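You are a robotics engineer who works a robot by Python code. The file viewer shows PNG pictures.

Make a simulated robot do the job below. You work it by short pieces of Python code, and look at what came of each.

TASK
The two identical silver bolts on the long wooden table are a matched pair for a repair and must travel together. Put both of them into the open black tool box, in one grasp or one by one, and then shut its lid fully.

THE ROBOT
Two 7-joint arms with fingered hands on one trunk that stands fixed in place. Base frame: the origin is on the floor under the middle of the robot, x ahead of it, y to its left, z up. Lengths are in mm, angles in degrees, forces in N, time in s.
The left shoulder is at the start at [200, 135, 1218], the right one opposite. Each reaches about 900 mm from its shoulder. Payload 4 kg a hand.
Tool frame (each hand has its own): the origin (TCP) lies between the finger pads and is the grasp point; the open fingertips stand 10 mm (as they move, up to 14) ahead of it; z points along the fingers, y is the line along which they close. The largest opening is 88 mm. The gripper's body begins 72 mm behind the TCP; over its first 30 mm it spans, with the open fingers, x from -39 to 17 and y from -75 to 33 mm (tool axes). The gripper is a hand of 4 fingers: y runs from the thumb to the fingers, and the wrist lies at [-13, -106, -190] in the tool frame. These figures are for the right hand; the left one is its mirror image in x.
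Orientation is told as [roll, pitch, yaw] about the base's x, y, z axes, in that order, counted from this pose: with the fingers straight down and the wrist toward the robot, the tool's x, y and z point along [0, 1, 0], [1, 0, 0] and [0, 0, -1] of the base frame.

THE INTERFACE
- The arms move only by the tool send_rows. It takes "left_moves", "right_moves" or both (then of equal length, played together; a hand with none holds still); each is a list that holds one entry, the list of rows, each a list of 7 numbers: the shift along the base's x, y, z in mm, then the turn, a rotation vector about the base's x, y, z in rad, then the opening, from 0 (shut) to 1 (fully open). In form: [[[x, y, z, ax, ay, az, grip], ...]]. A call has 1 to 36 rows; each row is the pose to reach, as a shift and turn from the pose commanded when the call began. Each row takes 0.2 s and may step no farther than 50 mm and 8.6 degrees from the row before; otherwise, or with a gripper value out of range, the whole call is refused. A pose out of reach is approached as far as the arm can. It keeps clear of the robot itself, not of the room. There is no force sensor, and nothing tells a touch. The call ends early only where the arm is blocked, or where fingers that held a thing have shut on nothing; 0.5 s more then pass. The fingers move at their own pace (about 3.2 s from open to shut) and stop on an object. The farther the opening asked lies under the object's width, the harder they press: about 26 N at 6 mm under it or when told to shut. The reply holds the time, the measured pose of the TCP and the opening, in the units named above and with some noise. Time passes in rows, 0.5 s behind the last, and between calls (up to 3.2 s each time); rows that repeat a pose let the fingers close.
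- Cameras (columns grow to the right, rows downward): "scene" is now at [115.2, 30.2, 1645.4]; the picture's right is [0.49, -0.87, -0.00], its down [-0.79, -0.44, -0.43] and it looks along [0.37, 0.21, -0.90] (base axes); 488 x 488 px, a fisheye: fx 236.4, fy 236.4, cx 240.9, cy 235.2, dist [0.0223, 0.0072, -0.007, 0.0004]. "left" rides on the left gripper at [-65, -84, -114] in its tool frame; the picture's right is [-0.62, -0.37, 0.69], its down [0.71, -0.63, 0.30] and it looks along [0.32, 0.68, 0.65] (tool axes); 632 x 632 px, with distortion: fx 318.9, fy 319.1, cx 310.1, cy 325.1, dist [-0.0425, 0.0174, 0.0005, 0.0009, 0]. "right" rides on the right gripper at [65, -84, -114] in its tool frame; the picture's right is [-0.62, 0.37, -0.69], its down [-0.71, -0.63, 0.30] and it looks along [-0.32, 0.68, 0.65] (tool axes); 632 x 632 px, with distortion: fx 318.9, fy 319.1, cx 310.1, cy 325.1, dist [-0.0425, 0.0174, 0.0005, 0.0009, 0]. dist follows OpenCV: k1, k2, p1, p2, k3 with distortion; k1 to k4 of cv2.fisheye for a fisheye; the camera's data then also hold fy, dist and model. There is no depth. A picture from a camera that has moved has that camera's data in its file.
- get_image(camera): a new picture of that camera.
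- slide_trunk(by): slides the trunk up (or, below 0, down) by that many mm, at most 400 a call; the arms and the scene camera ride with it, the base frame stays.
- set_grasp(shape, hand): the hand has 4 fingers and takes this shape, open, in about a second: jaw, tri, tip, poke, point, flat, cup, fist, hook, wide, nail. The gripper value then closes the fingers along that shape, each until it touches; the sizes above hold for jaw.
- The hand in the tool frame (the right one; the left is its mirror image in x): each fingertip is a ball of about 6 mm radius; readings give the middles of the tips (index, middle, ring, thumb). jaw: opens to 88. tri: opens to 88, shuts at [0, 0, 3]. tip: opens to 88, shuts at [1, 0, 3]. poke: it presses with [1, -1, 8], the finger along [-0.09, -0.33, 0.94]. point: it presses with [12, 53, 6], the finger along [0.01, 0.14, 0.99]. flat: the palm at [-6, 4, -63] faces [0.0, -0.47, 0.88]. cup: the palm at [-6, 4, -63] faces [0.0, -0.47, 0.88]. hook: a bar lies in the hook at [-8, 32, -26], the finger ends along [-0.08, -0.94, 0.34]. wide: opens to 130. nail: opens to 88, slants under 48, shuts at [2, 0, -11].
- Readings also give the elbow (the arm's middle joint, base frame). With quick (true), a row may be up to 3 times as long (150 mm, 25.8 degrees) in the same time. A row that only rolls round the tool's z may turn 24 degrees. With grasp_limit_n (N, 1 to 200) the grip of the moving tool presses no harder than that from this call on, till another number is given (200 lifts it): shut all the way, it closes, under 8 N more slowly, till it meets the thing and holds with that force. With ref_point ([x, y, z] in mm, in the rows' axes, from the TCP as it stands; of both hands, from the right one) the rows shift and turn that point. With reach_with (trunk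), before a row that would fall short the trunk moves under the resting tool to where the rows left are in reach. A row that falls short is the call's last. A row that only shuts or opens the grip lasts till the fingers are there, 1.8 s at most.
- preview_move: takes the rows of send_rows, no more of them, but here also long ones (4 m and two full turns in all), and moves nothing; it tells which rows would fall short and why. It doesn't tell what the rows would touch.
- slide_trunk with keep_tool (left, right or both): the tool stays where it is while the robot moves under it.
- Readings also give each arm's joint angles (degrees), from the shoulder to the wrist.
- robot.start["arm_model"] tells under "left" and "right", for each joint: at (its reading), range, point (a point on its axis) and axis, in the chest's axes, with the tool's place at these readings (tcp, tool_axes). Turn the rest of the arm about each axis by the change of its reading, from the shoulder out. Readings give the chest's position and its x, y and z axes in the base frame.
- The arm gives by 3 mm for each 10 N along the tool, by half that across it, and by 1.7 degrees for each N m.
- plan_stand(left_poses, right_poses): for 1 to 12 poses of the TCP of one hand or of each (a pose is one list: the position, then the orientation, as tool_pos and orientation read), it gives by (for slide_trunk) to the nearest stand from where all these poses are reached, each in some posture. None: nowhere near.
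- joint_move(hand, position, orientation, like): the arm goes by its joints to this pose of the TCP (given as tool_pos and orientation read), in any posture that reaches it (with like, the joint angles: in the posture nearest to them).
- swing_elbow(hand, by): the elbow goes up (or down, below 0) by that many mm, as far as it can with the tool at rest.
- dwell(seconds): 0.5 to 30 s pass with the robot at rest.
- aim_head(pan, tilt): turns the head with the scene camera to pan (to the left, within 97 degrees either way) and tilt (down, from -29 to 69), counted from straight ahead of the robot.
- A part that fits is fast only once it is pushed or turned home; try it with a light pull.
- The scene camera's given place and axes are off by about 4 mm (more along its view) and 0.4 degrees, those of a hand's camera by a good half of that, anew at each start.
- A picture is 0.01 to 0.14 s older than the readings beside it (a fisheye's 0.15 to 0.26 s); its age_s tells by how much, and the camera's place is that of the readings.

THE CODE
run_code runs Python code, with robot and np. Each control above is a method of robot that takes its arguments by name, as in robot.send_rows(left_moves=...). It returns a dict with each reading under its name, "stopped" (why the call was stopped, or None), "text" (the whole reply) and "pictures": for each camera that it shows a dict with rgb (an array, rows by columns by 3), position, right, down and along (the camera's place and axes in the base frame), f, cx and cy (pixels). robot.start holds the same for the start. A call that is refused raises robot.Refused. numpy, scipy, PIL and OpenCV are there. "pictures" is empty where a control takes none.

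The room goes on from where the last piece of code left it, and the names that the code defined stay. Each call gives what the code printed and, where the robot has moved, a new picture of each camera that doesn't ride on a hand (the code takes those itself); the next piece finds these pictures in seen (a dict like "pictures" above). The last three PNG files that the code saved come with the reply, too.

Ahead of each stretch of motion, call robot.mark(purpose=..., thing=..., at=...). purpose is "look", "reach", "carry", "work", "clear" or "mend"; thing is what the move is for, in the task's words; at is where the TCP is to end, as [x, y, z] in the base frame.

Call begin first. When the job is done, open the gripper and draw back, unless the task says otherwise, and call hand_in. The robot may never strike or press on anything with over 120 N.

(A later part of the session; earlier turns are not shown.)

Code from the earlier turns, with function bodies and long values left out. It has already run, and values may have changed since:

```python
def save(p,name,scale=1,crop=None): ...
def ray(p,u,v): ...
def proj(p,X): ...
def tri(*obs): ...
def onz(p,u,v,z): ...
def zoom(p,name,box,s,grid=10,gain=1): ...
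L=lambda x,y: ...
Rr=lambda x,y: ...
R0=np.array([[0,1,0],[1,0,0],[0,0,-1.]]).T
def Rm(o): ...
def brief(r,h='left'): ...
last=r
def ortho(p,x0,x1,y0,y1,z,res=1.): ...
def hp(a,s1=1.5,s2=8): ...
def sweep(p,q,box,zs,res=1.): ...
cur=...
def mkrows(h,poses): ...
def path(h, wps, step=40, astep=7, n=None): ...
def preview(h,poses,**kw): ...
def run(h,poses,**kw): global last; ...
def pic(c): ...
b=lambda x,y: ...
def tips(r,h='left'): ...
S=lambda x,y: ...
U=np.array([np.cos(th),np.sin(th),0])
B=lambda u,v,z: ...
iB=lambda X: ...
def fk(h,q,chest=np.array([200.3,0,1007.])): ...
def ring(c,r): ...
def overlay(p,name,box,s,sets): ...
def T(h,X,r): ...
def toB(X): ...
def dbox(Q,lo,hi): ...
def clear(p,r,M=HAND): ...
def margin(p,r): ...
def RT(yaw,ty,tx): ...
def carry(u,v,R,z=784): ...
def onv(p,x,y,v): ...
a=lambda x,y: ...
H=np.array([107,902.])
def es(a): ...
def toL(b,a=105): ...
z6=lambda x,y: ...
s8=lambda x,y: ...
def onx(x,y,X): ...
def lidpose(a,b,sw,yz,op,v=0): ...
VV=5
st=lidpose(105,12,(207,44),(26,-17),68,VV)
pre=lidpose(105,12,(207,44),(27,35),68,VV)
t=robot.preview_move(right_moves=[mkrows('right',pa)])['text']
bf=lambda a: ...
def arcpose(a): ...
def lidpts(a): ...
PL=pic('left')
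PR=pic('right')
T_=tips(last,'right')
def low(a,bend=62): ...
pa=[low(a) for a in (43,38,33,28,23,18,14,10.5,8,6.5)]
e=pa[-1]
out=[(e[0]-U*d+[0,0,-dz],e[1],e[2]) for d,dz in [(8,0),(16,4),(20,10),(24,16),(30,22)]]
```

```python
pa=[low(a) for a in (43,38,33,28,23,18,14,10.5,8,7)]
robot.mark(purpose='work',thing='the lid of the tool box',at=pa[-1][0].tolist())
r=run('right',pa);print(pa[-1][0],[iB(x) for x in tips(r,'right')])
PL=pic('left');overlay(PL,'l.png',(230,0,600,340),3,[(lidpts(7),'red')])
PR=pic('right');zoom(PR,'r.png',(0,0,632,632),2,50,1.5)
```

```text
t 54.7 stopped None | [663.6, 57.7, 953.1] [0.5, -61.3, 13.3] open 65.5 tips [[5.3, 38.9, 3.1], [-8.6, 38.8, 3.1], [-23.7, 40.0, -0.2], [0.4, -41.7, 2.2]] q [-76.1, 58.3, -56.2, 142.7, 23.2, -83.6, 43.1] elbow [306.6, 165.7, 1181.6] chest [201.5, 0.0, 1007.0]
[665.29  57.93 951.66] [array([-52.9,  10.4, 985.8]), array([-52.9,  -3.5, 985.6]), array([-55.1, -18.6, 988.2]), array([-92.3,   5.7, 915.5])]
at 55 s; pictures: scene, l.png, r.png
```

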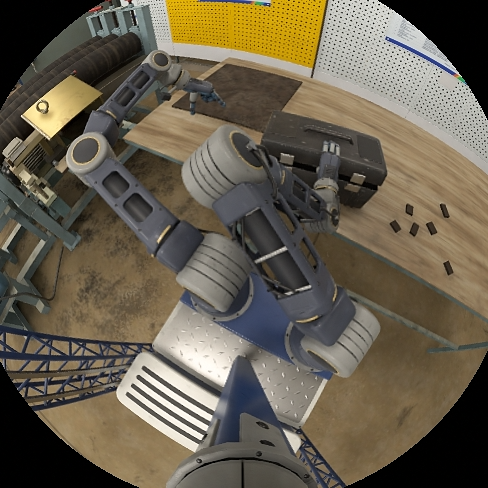

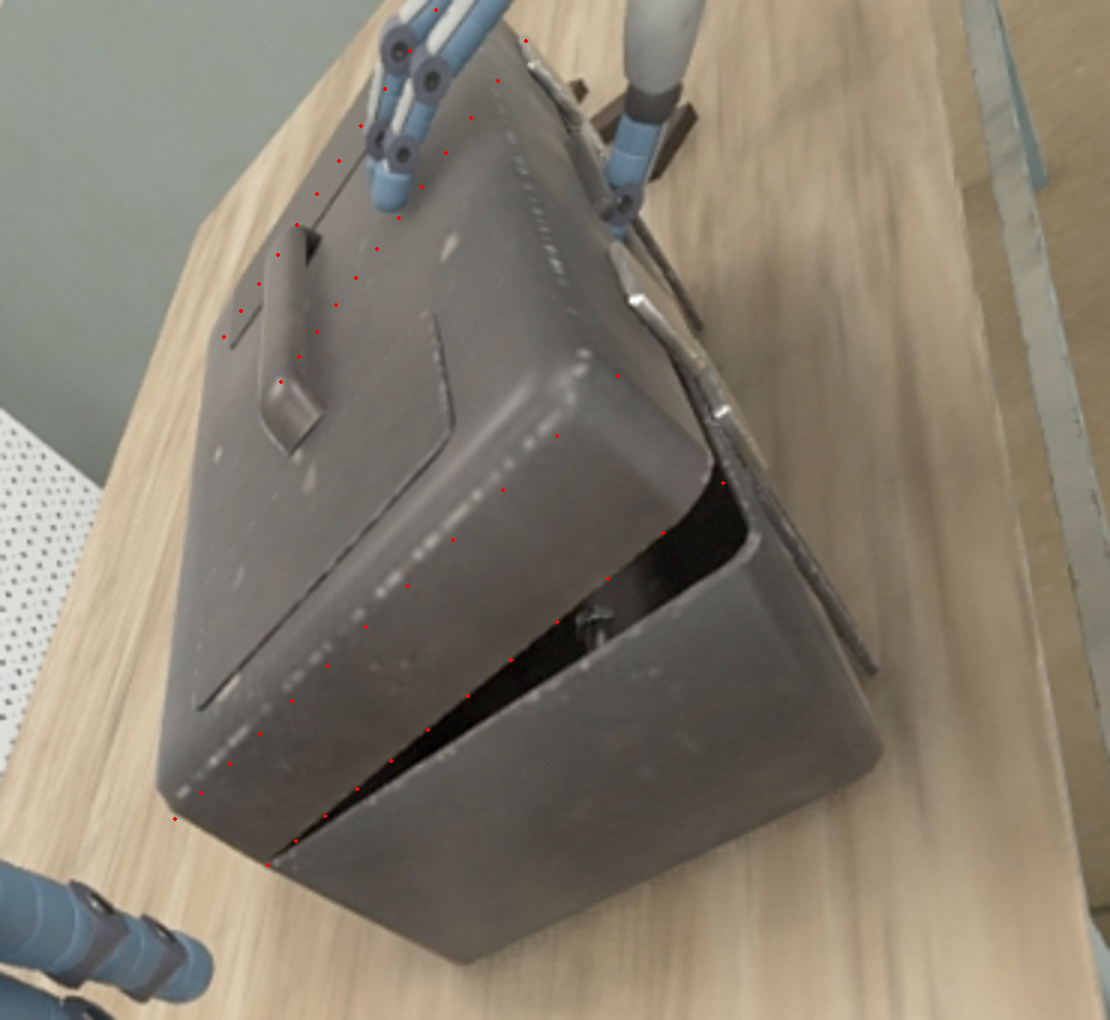

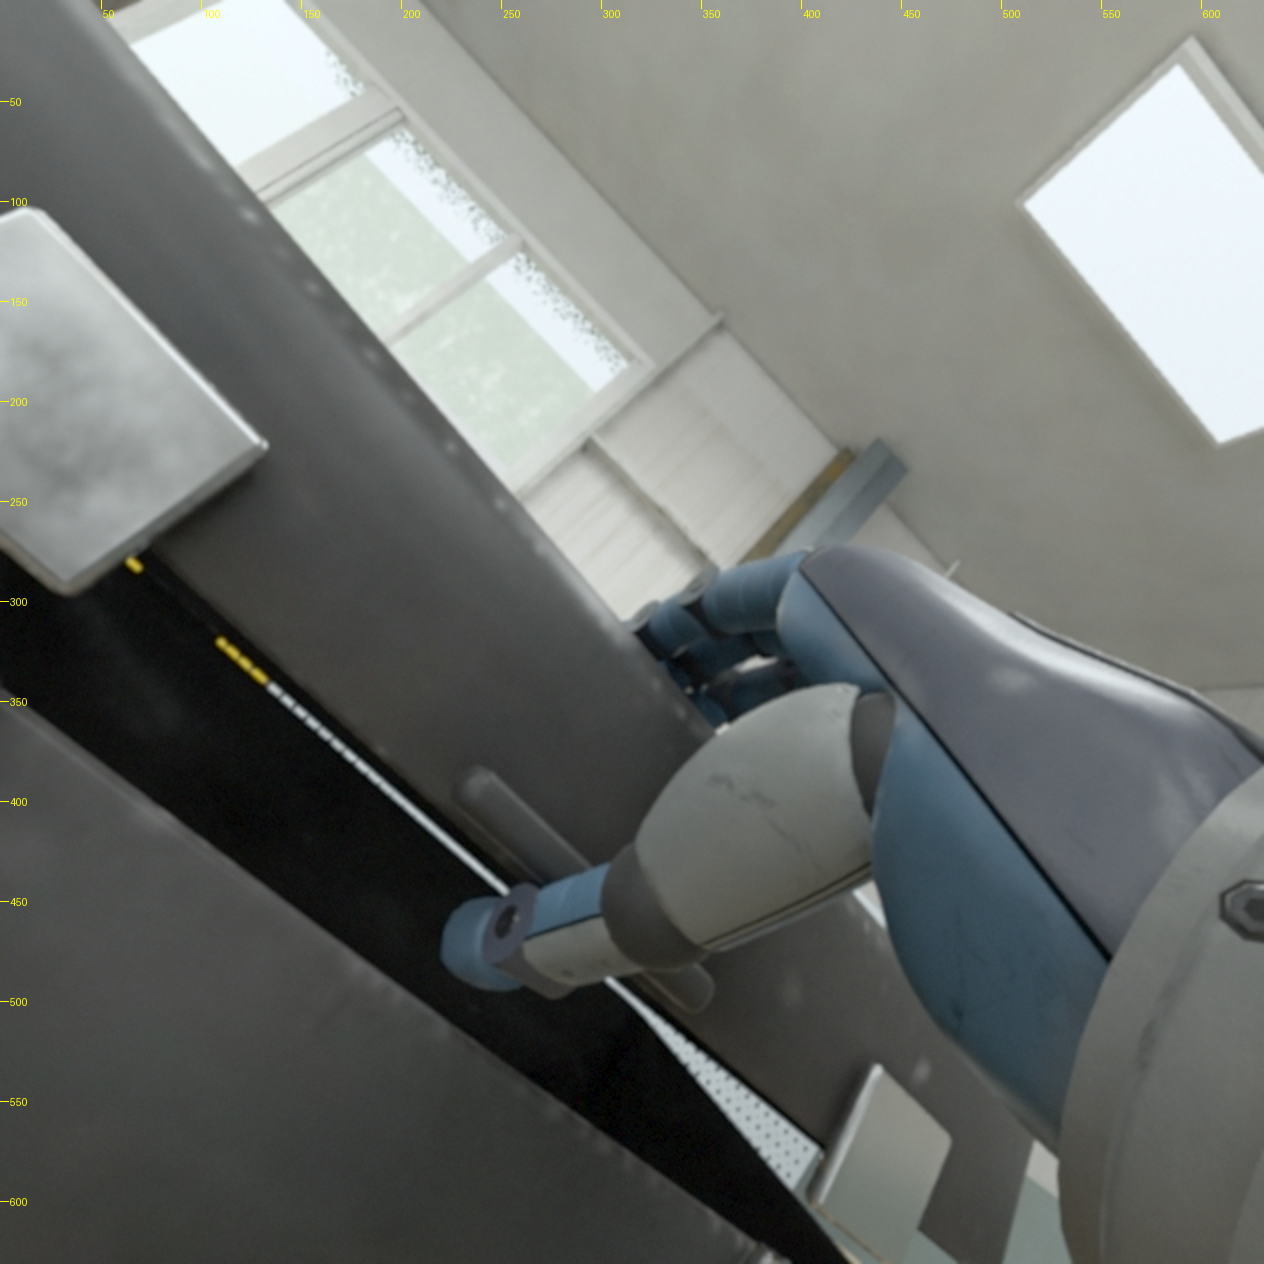

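```python
p,o,g=cur['right']
pa=[(p+U*(u+91.5)+[0,0,z-915.],o,g) for u,z in [(-98.5,912),(-104,908),(-107.5,903),(-109,897),(-111,892)]]
robot.mark(purpose='work',thing='the lid of the tool box',at=pa[-1][0].tolist())
r=run('right',pa);print(pa[-1][0],[iB(x) for x in tips(r,'right')])
PL=pic('left');zoom(PL,'l.png',(270,0,560,340),3,50,1.5)
PR=pic('right');zoom(PR,'r.png',(0,0,632,632),2,50,1.5)
```

```text
t 56.9 stopped None | [643.2, 52.0, 936.2] [-0.5, -61.9, 14.0] open 62.1 tips [[4.9, 41.9, 2.9], [-8.4, 41.9, 3.4], [-23.3, 41.0, -0.1], [0.5, -27.9, 2.2]] q [-76.0, 61.2, -52.7, 145.3, 27.6, -88.0, 44.3] elbow [307.1, 174.9, 1161.8] chest [201.1, 0.0, 1007.3]
[646.33  53.37 928.66] [array([-73.1,   9.5, 971.8]), array([-72.7,  -3.8, 971.6]), array([-76.2, -18.7, 972.5]), array([-106.6,    4.8,  910.6])]
at 57 s; pictures: scene, l.png, r.png
```

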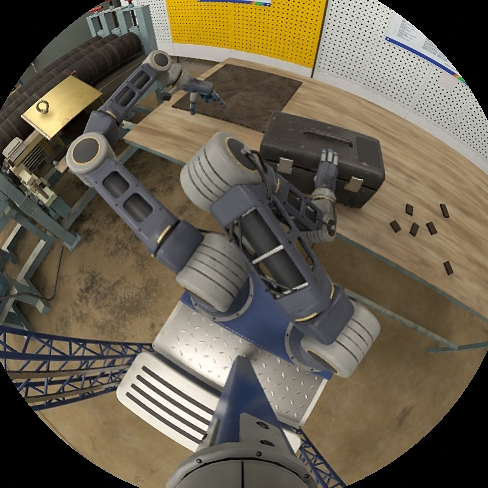

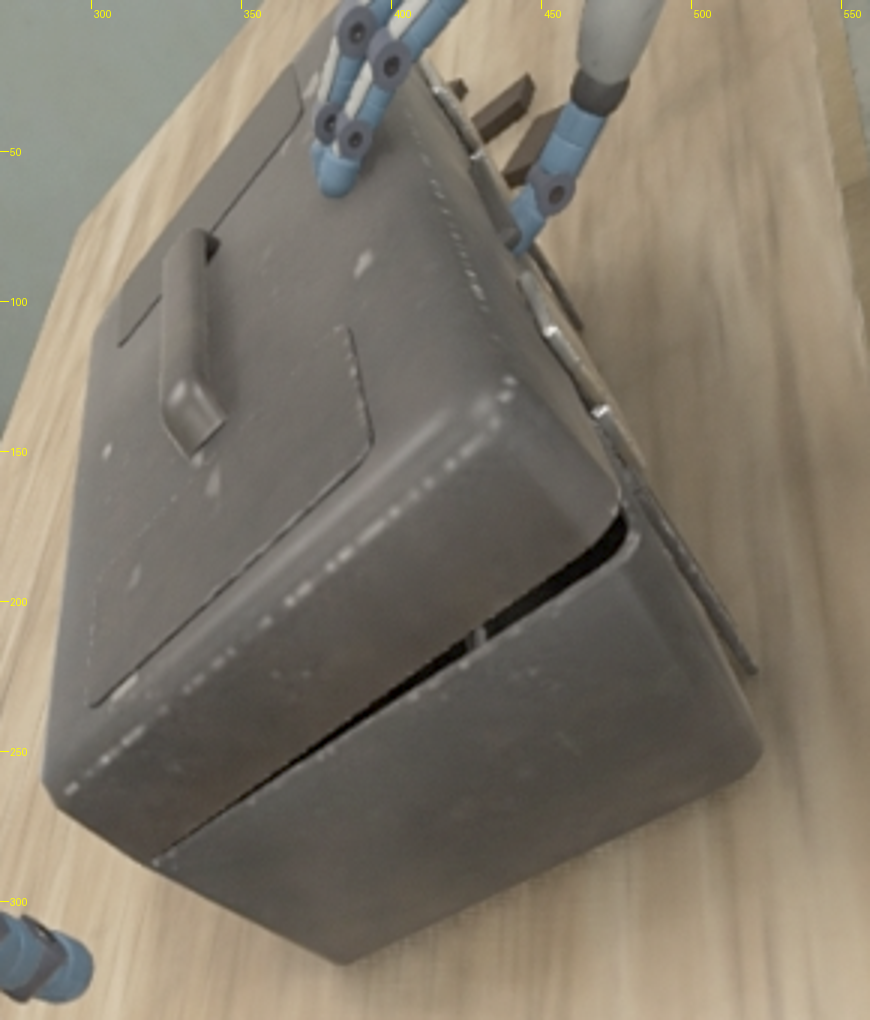

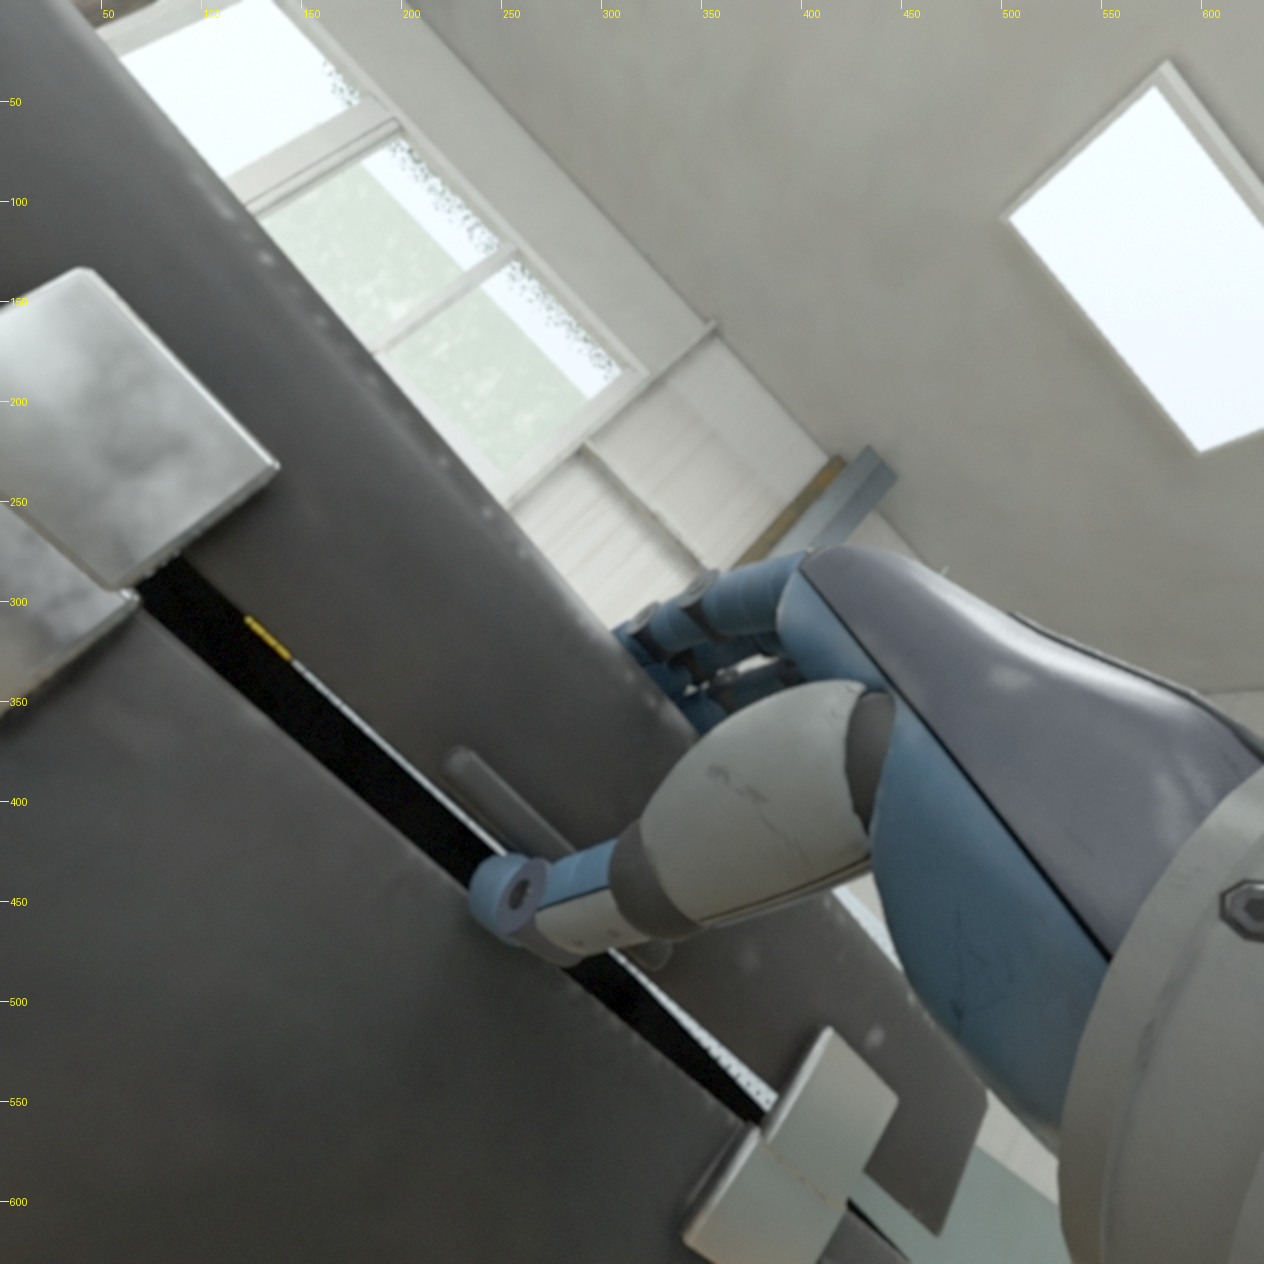

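```python
def fpose(u,z,b,op,v=VV):
    o=Rm([0,-b,13.5]);return (B(u,v,z)-(o.as_matrix()@R0)@[0,op/2+6,3],o,op/88)
pa=[fpose(-73,972,58,68),fpose(-72,974,52,68,6),fpose(-69,973,46,68,8),fpose(-67,968,41,68,9)]
t=robot.preview_move(right_moves=[mkrows('right',pa+[fpose(-67,952,41,68,9)])])['text'];print(t)
if t.startswith('every'):
    robot.mark(purpose='work',thing='the lid of the tool box',at=pa[-1][0].tolist())
    r=run('right',pa);print(pa[-1][0],[iB(x) for x in tips(r,'right')])
    PL=pic('left');zoom(PL,'l.png',(270,0,560,340),3,50,1.5)
    PR=pic('right');zoom(PR,'r.png',(0,0,632,632),2,50,1.5)
```

```text
right hand would fall short: row 2, 3 (row 2: joint 4 at its end (1 is at the shoulder); short by 6.0 mm and 6.0 degrees; another posture of the arm reaches the last pose; with reach_with the robot looks for a place from which the rows are in reach)
right fingertips at the last pose, as now bent (base frame): [[669.0, 68.0, 955.0], [672.0, 54.0, 955.0], [673.0, 40.0, 956.0], [619.0, 50.0, 909.0]]
at 60 s; pictures: scene
```

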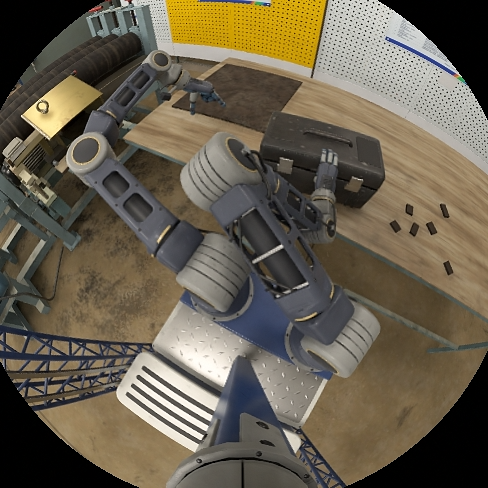

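```python
def fpose(u,z,b,op,v=VV,yaw=13.5):
    o=Rm([0,-b,yaw]);return (B(u,v,z)-(o.as_matrix()@R0)@[0,op/2+6,3],o,op/88)
pa=[fpose(-73,972,58,68,5,10),fpose(-72,974,52,68,6,6),fpose(-69,973,46,68,8,4),fpose(-67,968,41,68,9,4)]
for p,o,g in [cur['right']]+pa:
    R=o.as_matrix()@R0;print(iB(p+R@[0,-40.5,2.3]),np.linalg.norm(p+R@[-13,-106,-190]-[200.5,-135,1007.5]))
t=robot.preview_move(right_moves=[mkrows('right',pa+[fpose(-67,952,41,68,9,4)])])['text'];print(t)
if t.startswith('every'):
    robot.mark(purpose='work',thing='the lid of the tool box',at=pa[-1][0].tolist())
    r=run('right',pa);print(pa[-1][0],[iB(x) for x in tips(r,'right')])
    PL=pic('left');zoom(PL,'l.png',(270,0,560,340),3,50,1.5)
    PR=pic('right');zoom(PR,'r.png',(0,0,632,632),2,50,1.5)
```

```text
[-109.3    5.   891.9] 280.4058432121017
[-116.2    7.6  904.1] 273.6558601557494
[-121.7   12.5  911. ] 275.9429845093354
[-124.6   17.3  915.6] 283.2657066667561
[-127.4   19.1  915.7] 288.5537226342311
every row is in reach
right fingertips at the last pose, as now bent (base frame): [[671.0, 68.0, 955.0], [671.0, 54.0, 955.0], [669.0, 39.0, 956.0], [617.0, 59.0, 909.0]]
t 62.7 stopped None | [636.6, 59.5, 945.5] [-0.2, -40.8, 4.0] open 69.3 tips [[4.6, 41.0, 3.2], [-9.3, 40.0, 3.0], [-23.3, 41.0, -0.1], [-0.1, -39.3, 3.5]] q [-87.4, 40.7, -60.7, 143.3, 21.7, -50.2, 27.7] elbow [239.9, 113.2, 1268.8] chest [201.4, 0.0, 1006.9]
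[637.67  60.87 944.02] [array([-66.6,  12.3, 969.9]), array([-69.8,  -1.3, 969.4]), array([-73.4, -14.9, 972.4]), array([-127.2,   17.7,  917.2])]
at 63 s; pictures: scene, l.png, r.png
```

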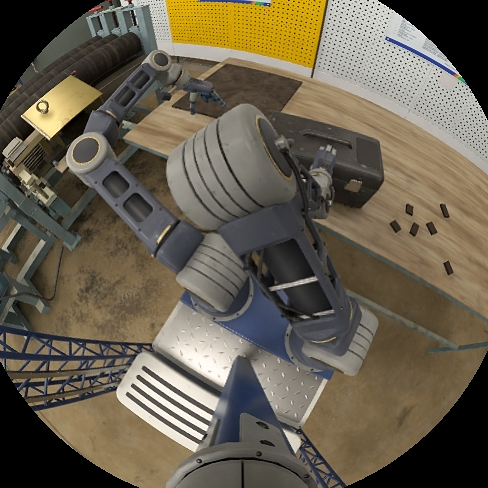

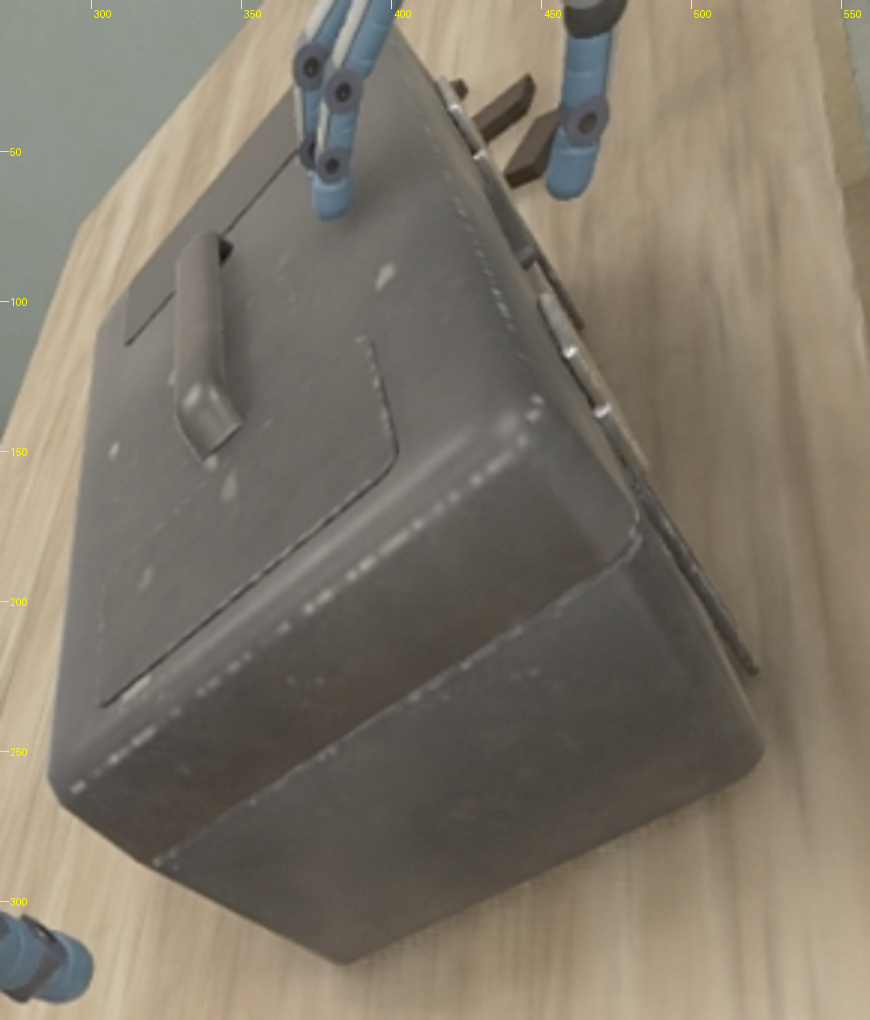

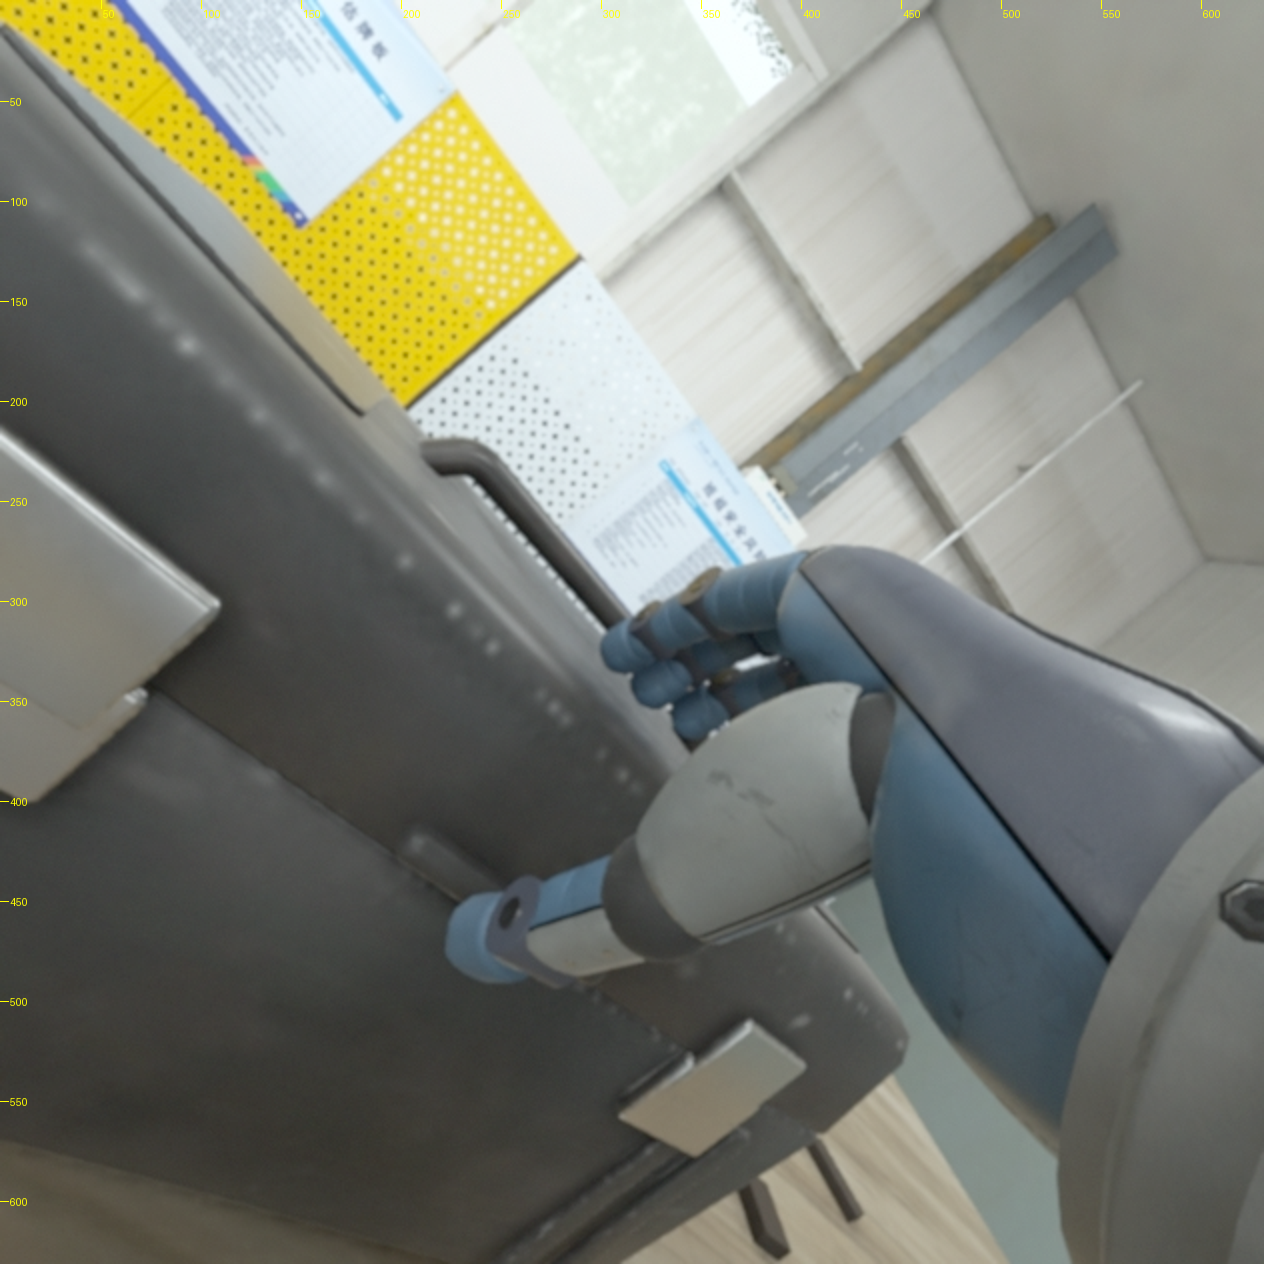

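```python
zoom(PR,'r.png',(0,280,260,480),5,20,2.2)
zoom(PR,'r2.png',(260,470,470,632),5,20,2.2)
zoom(PL,'l.png',(400,90,510,250),7,20,1.8)
pa=path('right',[([640,50,1000],[0,-35,4],.88),([670,-60,1115],[0,-15,4],1)],step=36)
preview('right',pa)
```

```text
8 every row is in reach
right fingertips at the last pose, as now bent (base frame): [[708.0, -53.0, 1124.0], [709.0, -67.0, 1124.0], [710.0, -81.0, 1127.0], [631.0, -63.0, 1103.0]]
at 65 s; pictures: scene, r.png, r2.png, l.png
```

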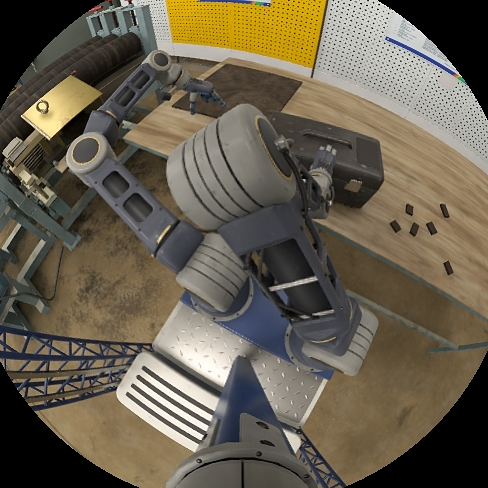

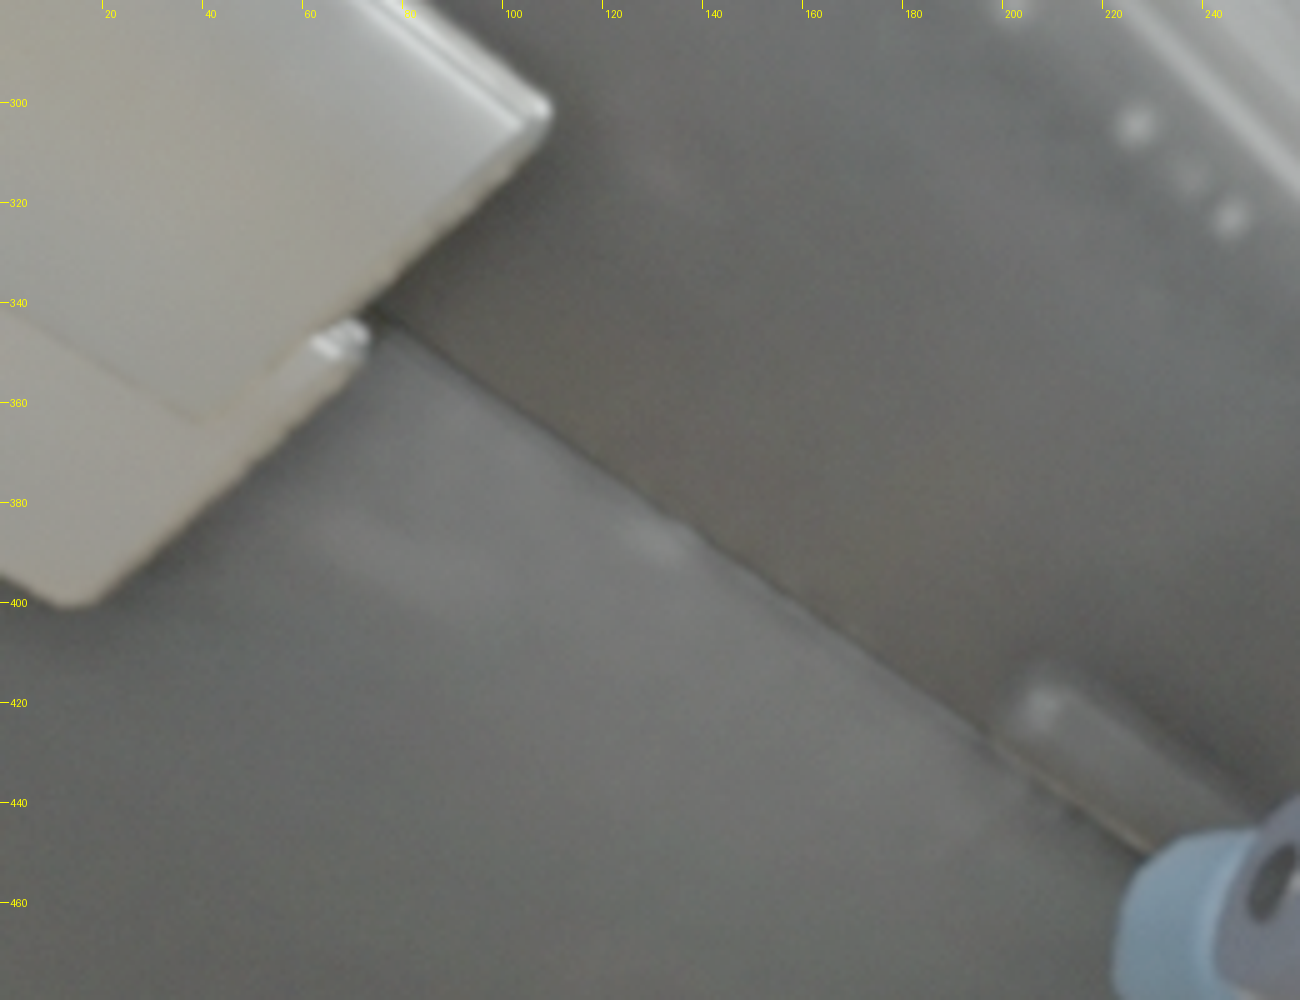

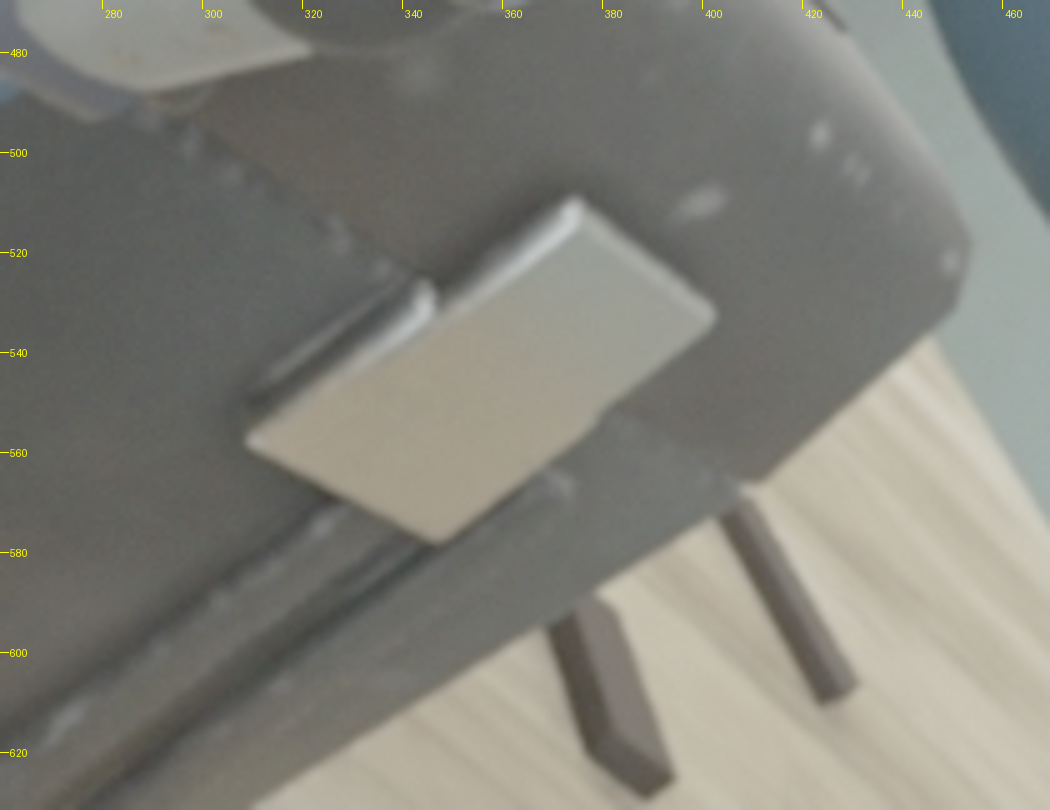

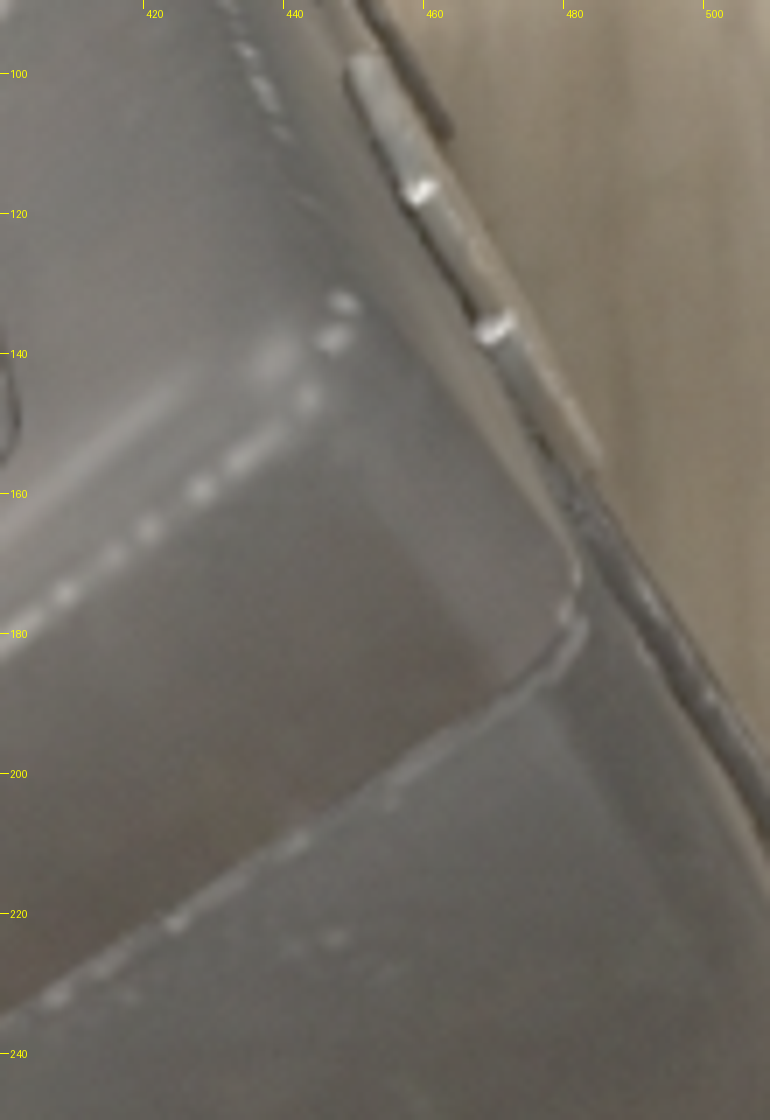

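```python
robot.mark(purpose='clear',thing='the lid of the tool box',at=[670,-60,1115])
r=run('right',pa);brief(r,'left')
PL=pic('left');zoom(PL,'l.png',(0,0,632,632),2,50,1.3)
PR=pic('right');zoom(PR,'r.png',(0,0,632,632),1,50,1.3)
```

```text
t 67.7 stopped None | [669.1, -61.1, 1116.8] [-0.1, -14.9, 4.2] open 81.9 tips [[5.7, 47.9, 3.7], [-8.1, 49.7, 3.1], [-24.3, 49.7, -0.5], [-0.5, -50.7, 0.8]] q [-116.1, 10.1, -114.5, 117.7, 29.9, 16.0, -23.3] elbow [209.5, -74.9, 1363.5] chest [201.4, -0.3, 1007.3]
t 67.7 stopped None | [630.0, 440.1, 1005.1] [0.1, -7.9, -49.9] open 77.2 tips [[0.2, 49.7, 2.2], [6.8, -2.6, -40.1], [21.5, -6.6, -46.6], [0.3, -50.2, 1.2]] q [-91.5, -72.8, -83.4, 79.8, -36.3, 74.2, -58.8] elbow [246.8, 476.1, 1119.3] chest [201.4, -0.3, 1007.3]
at 68 s; pictures: scene, l.png, r.png
```

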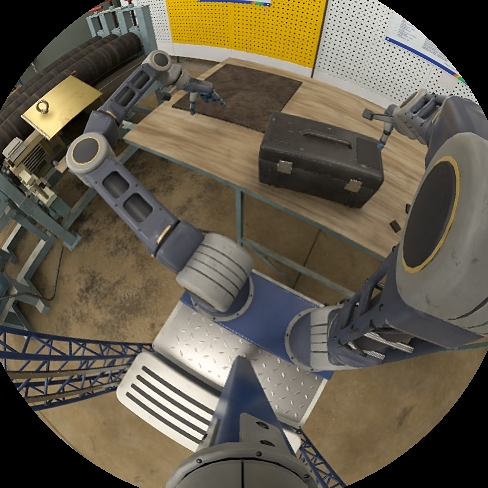

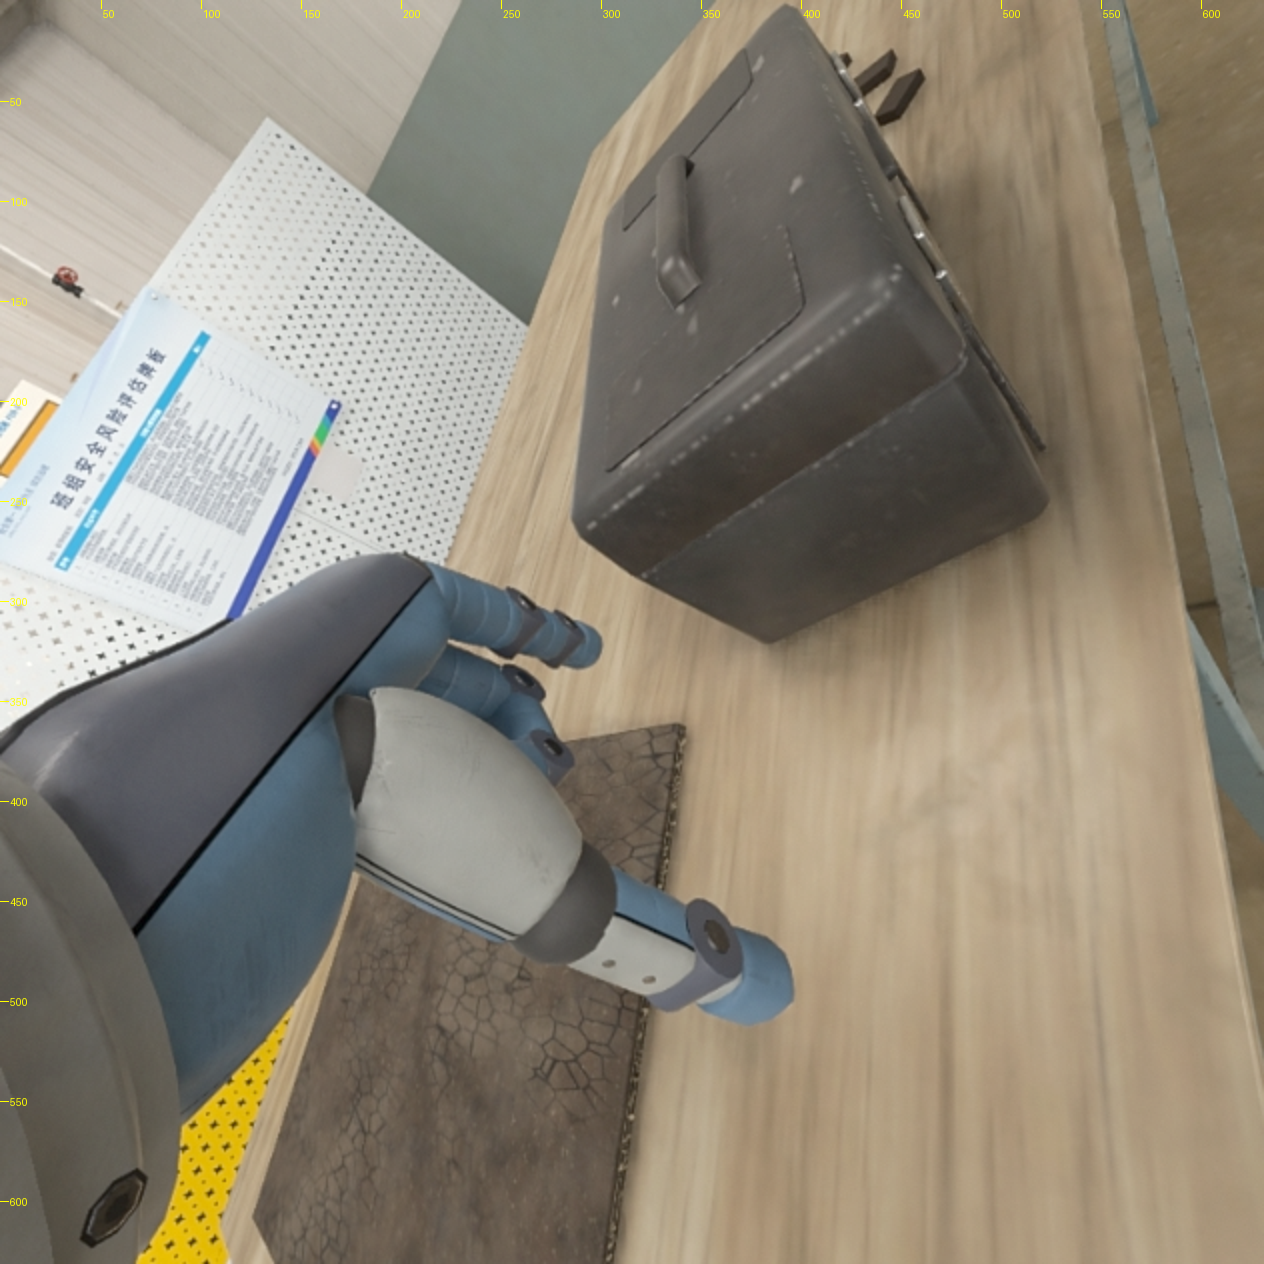

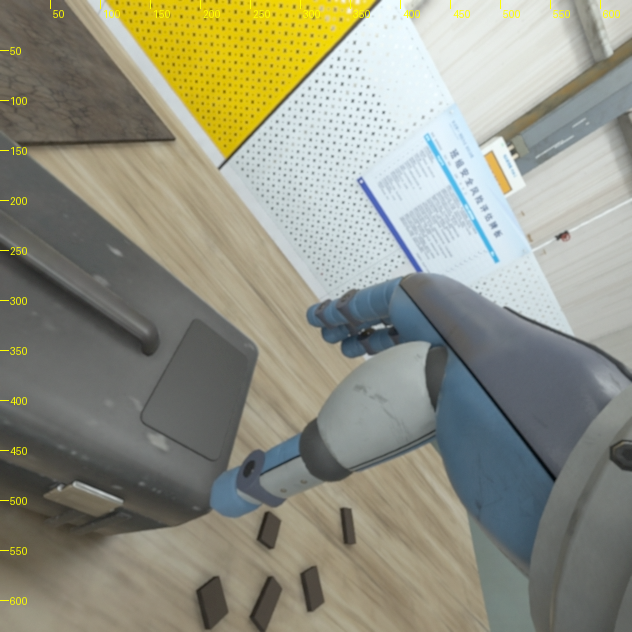

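Request:
hand_in()

```text
Handed in.
```

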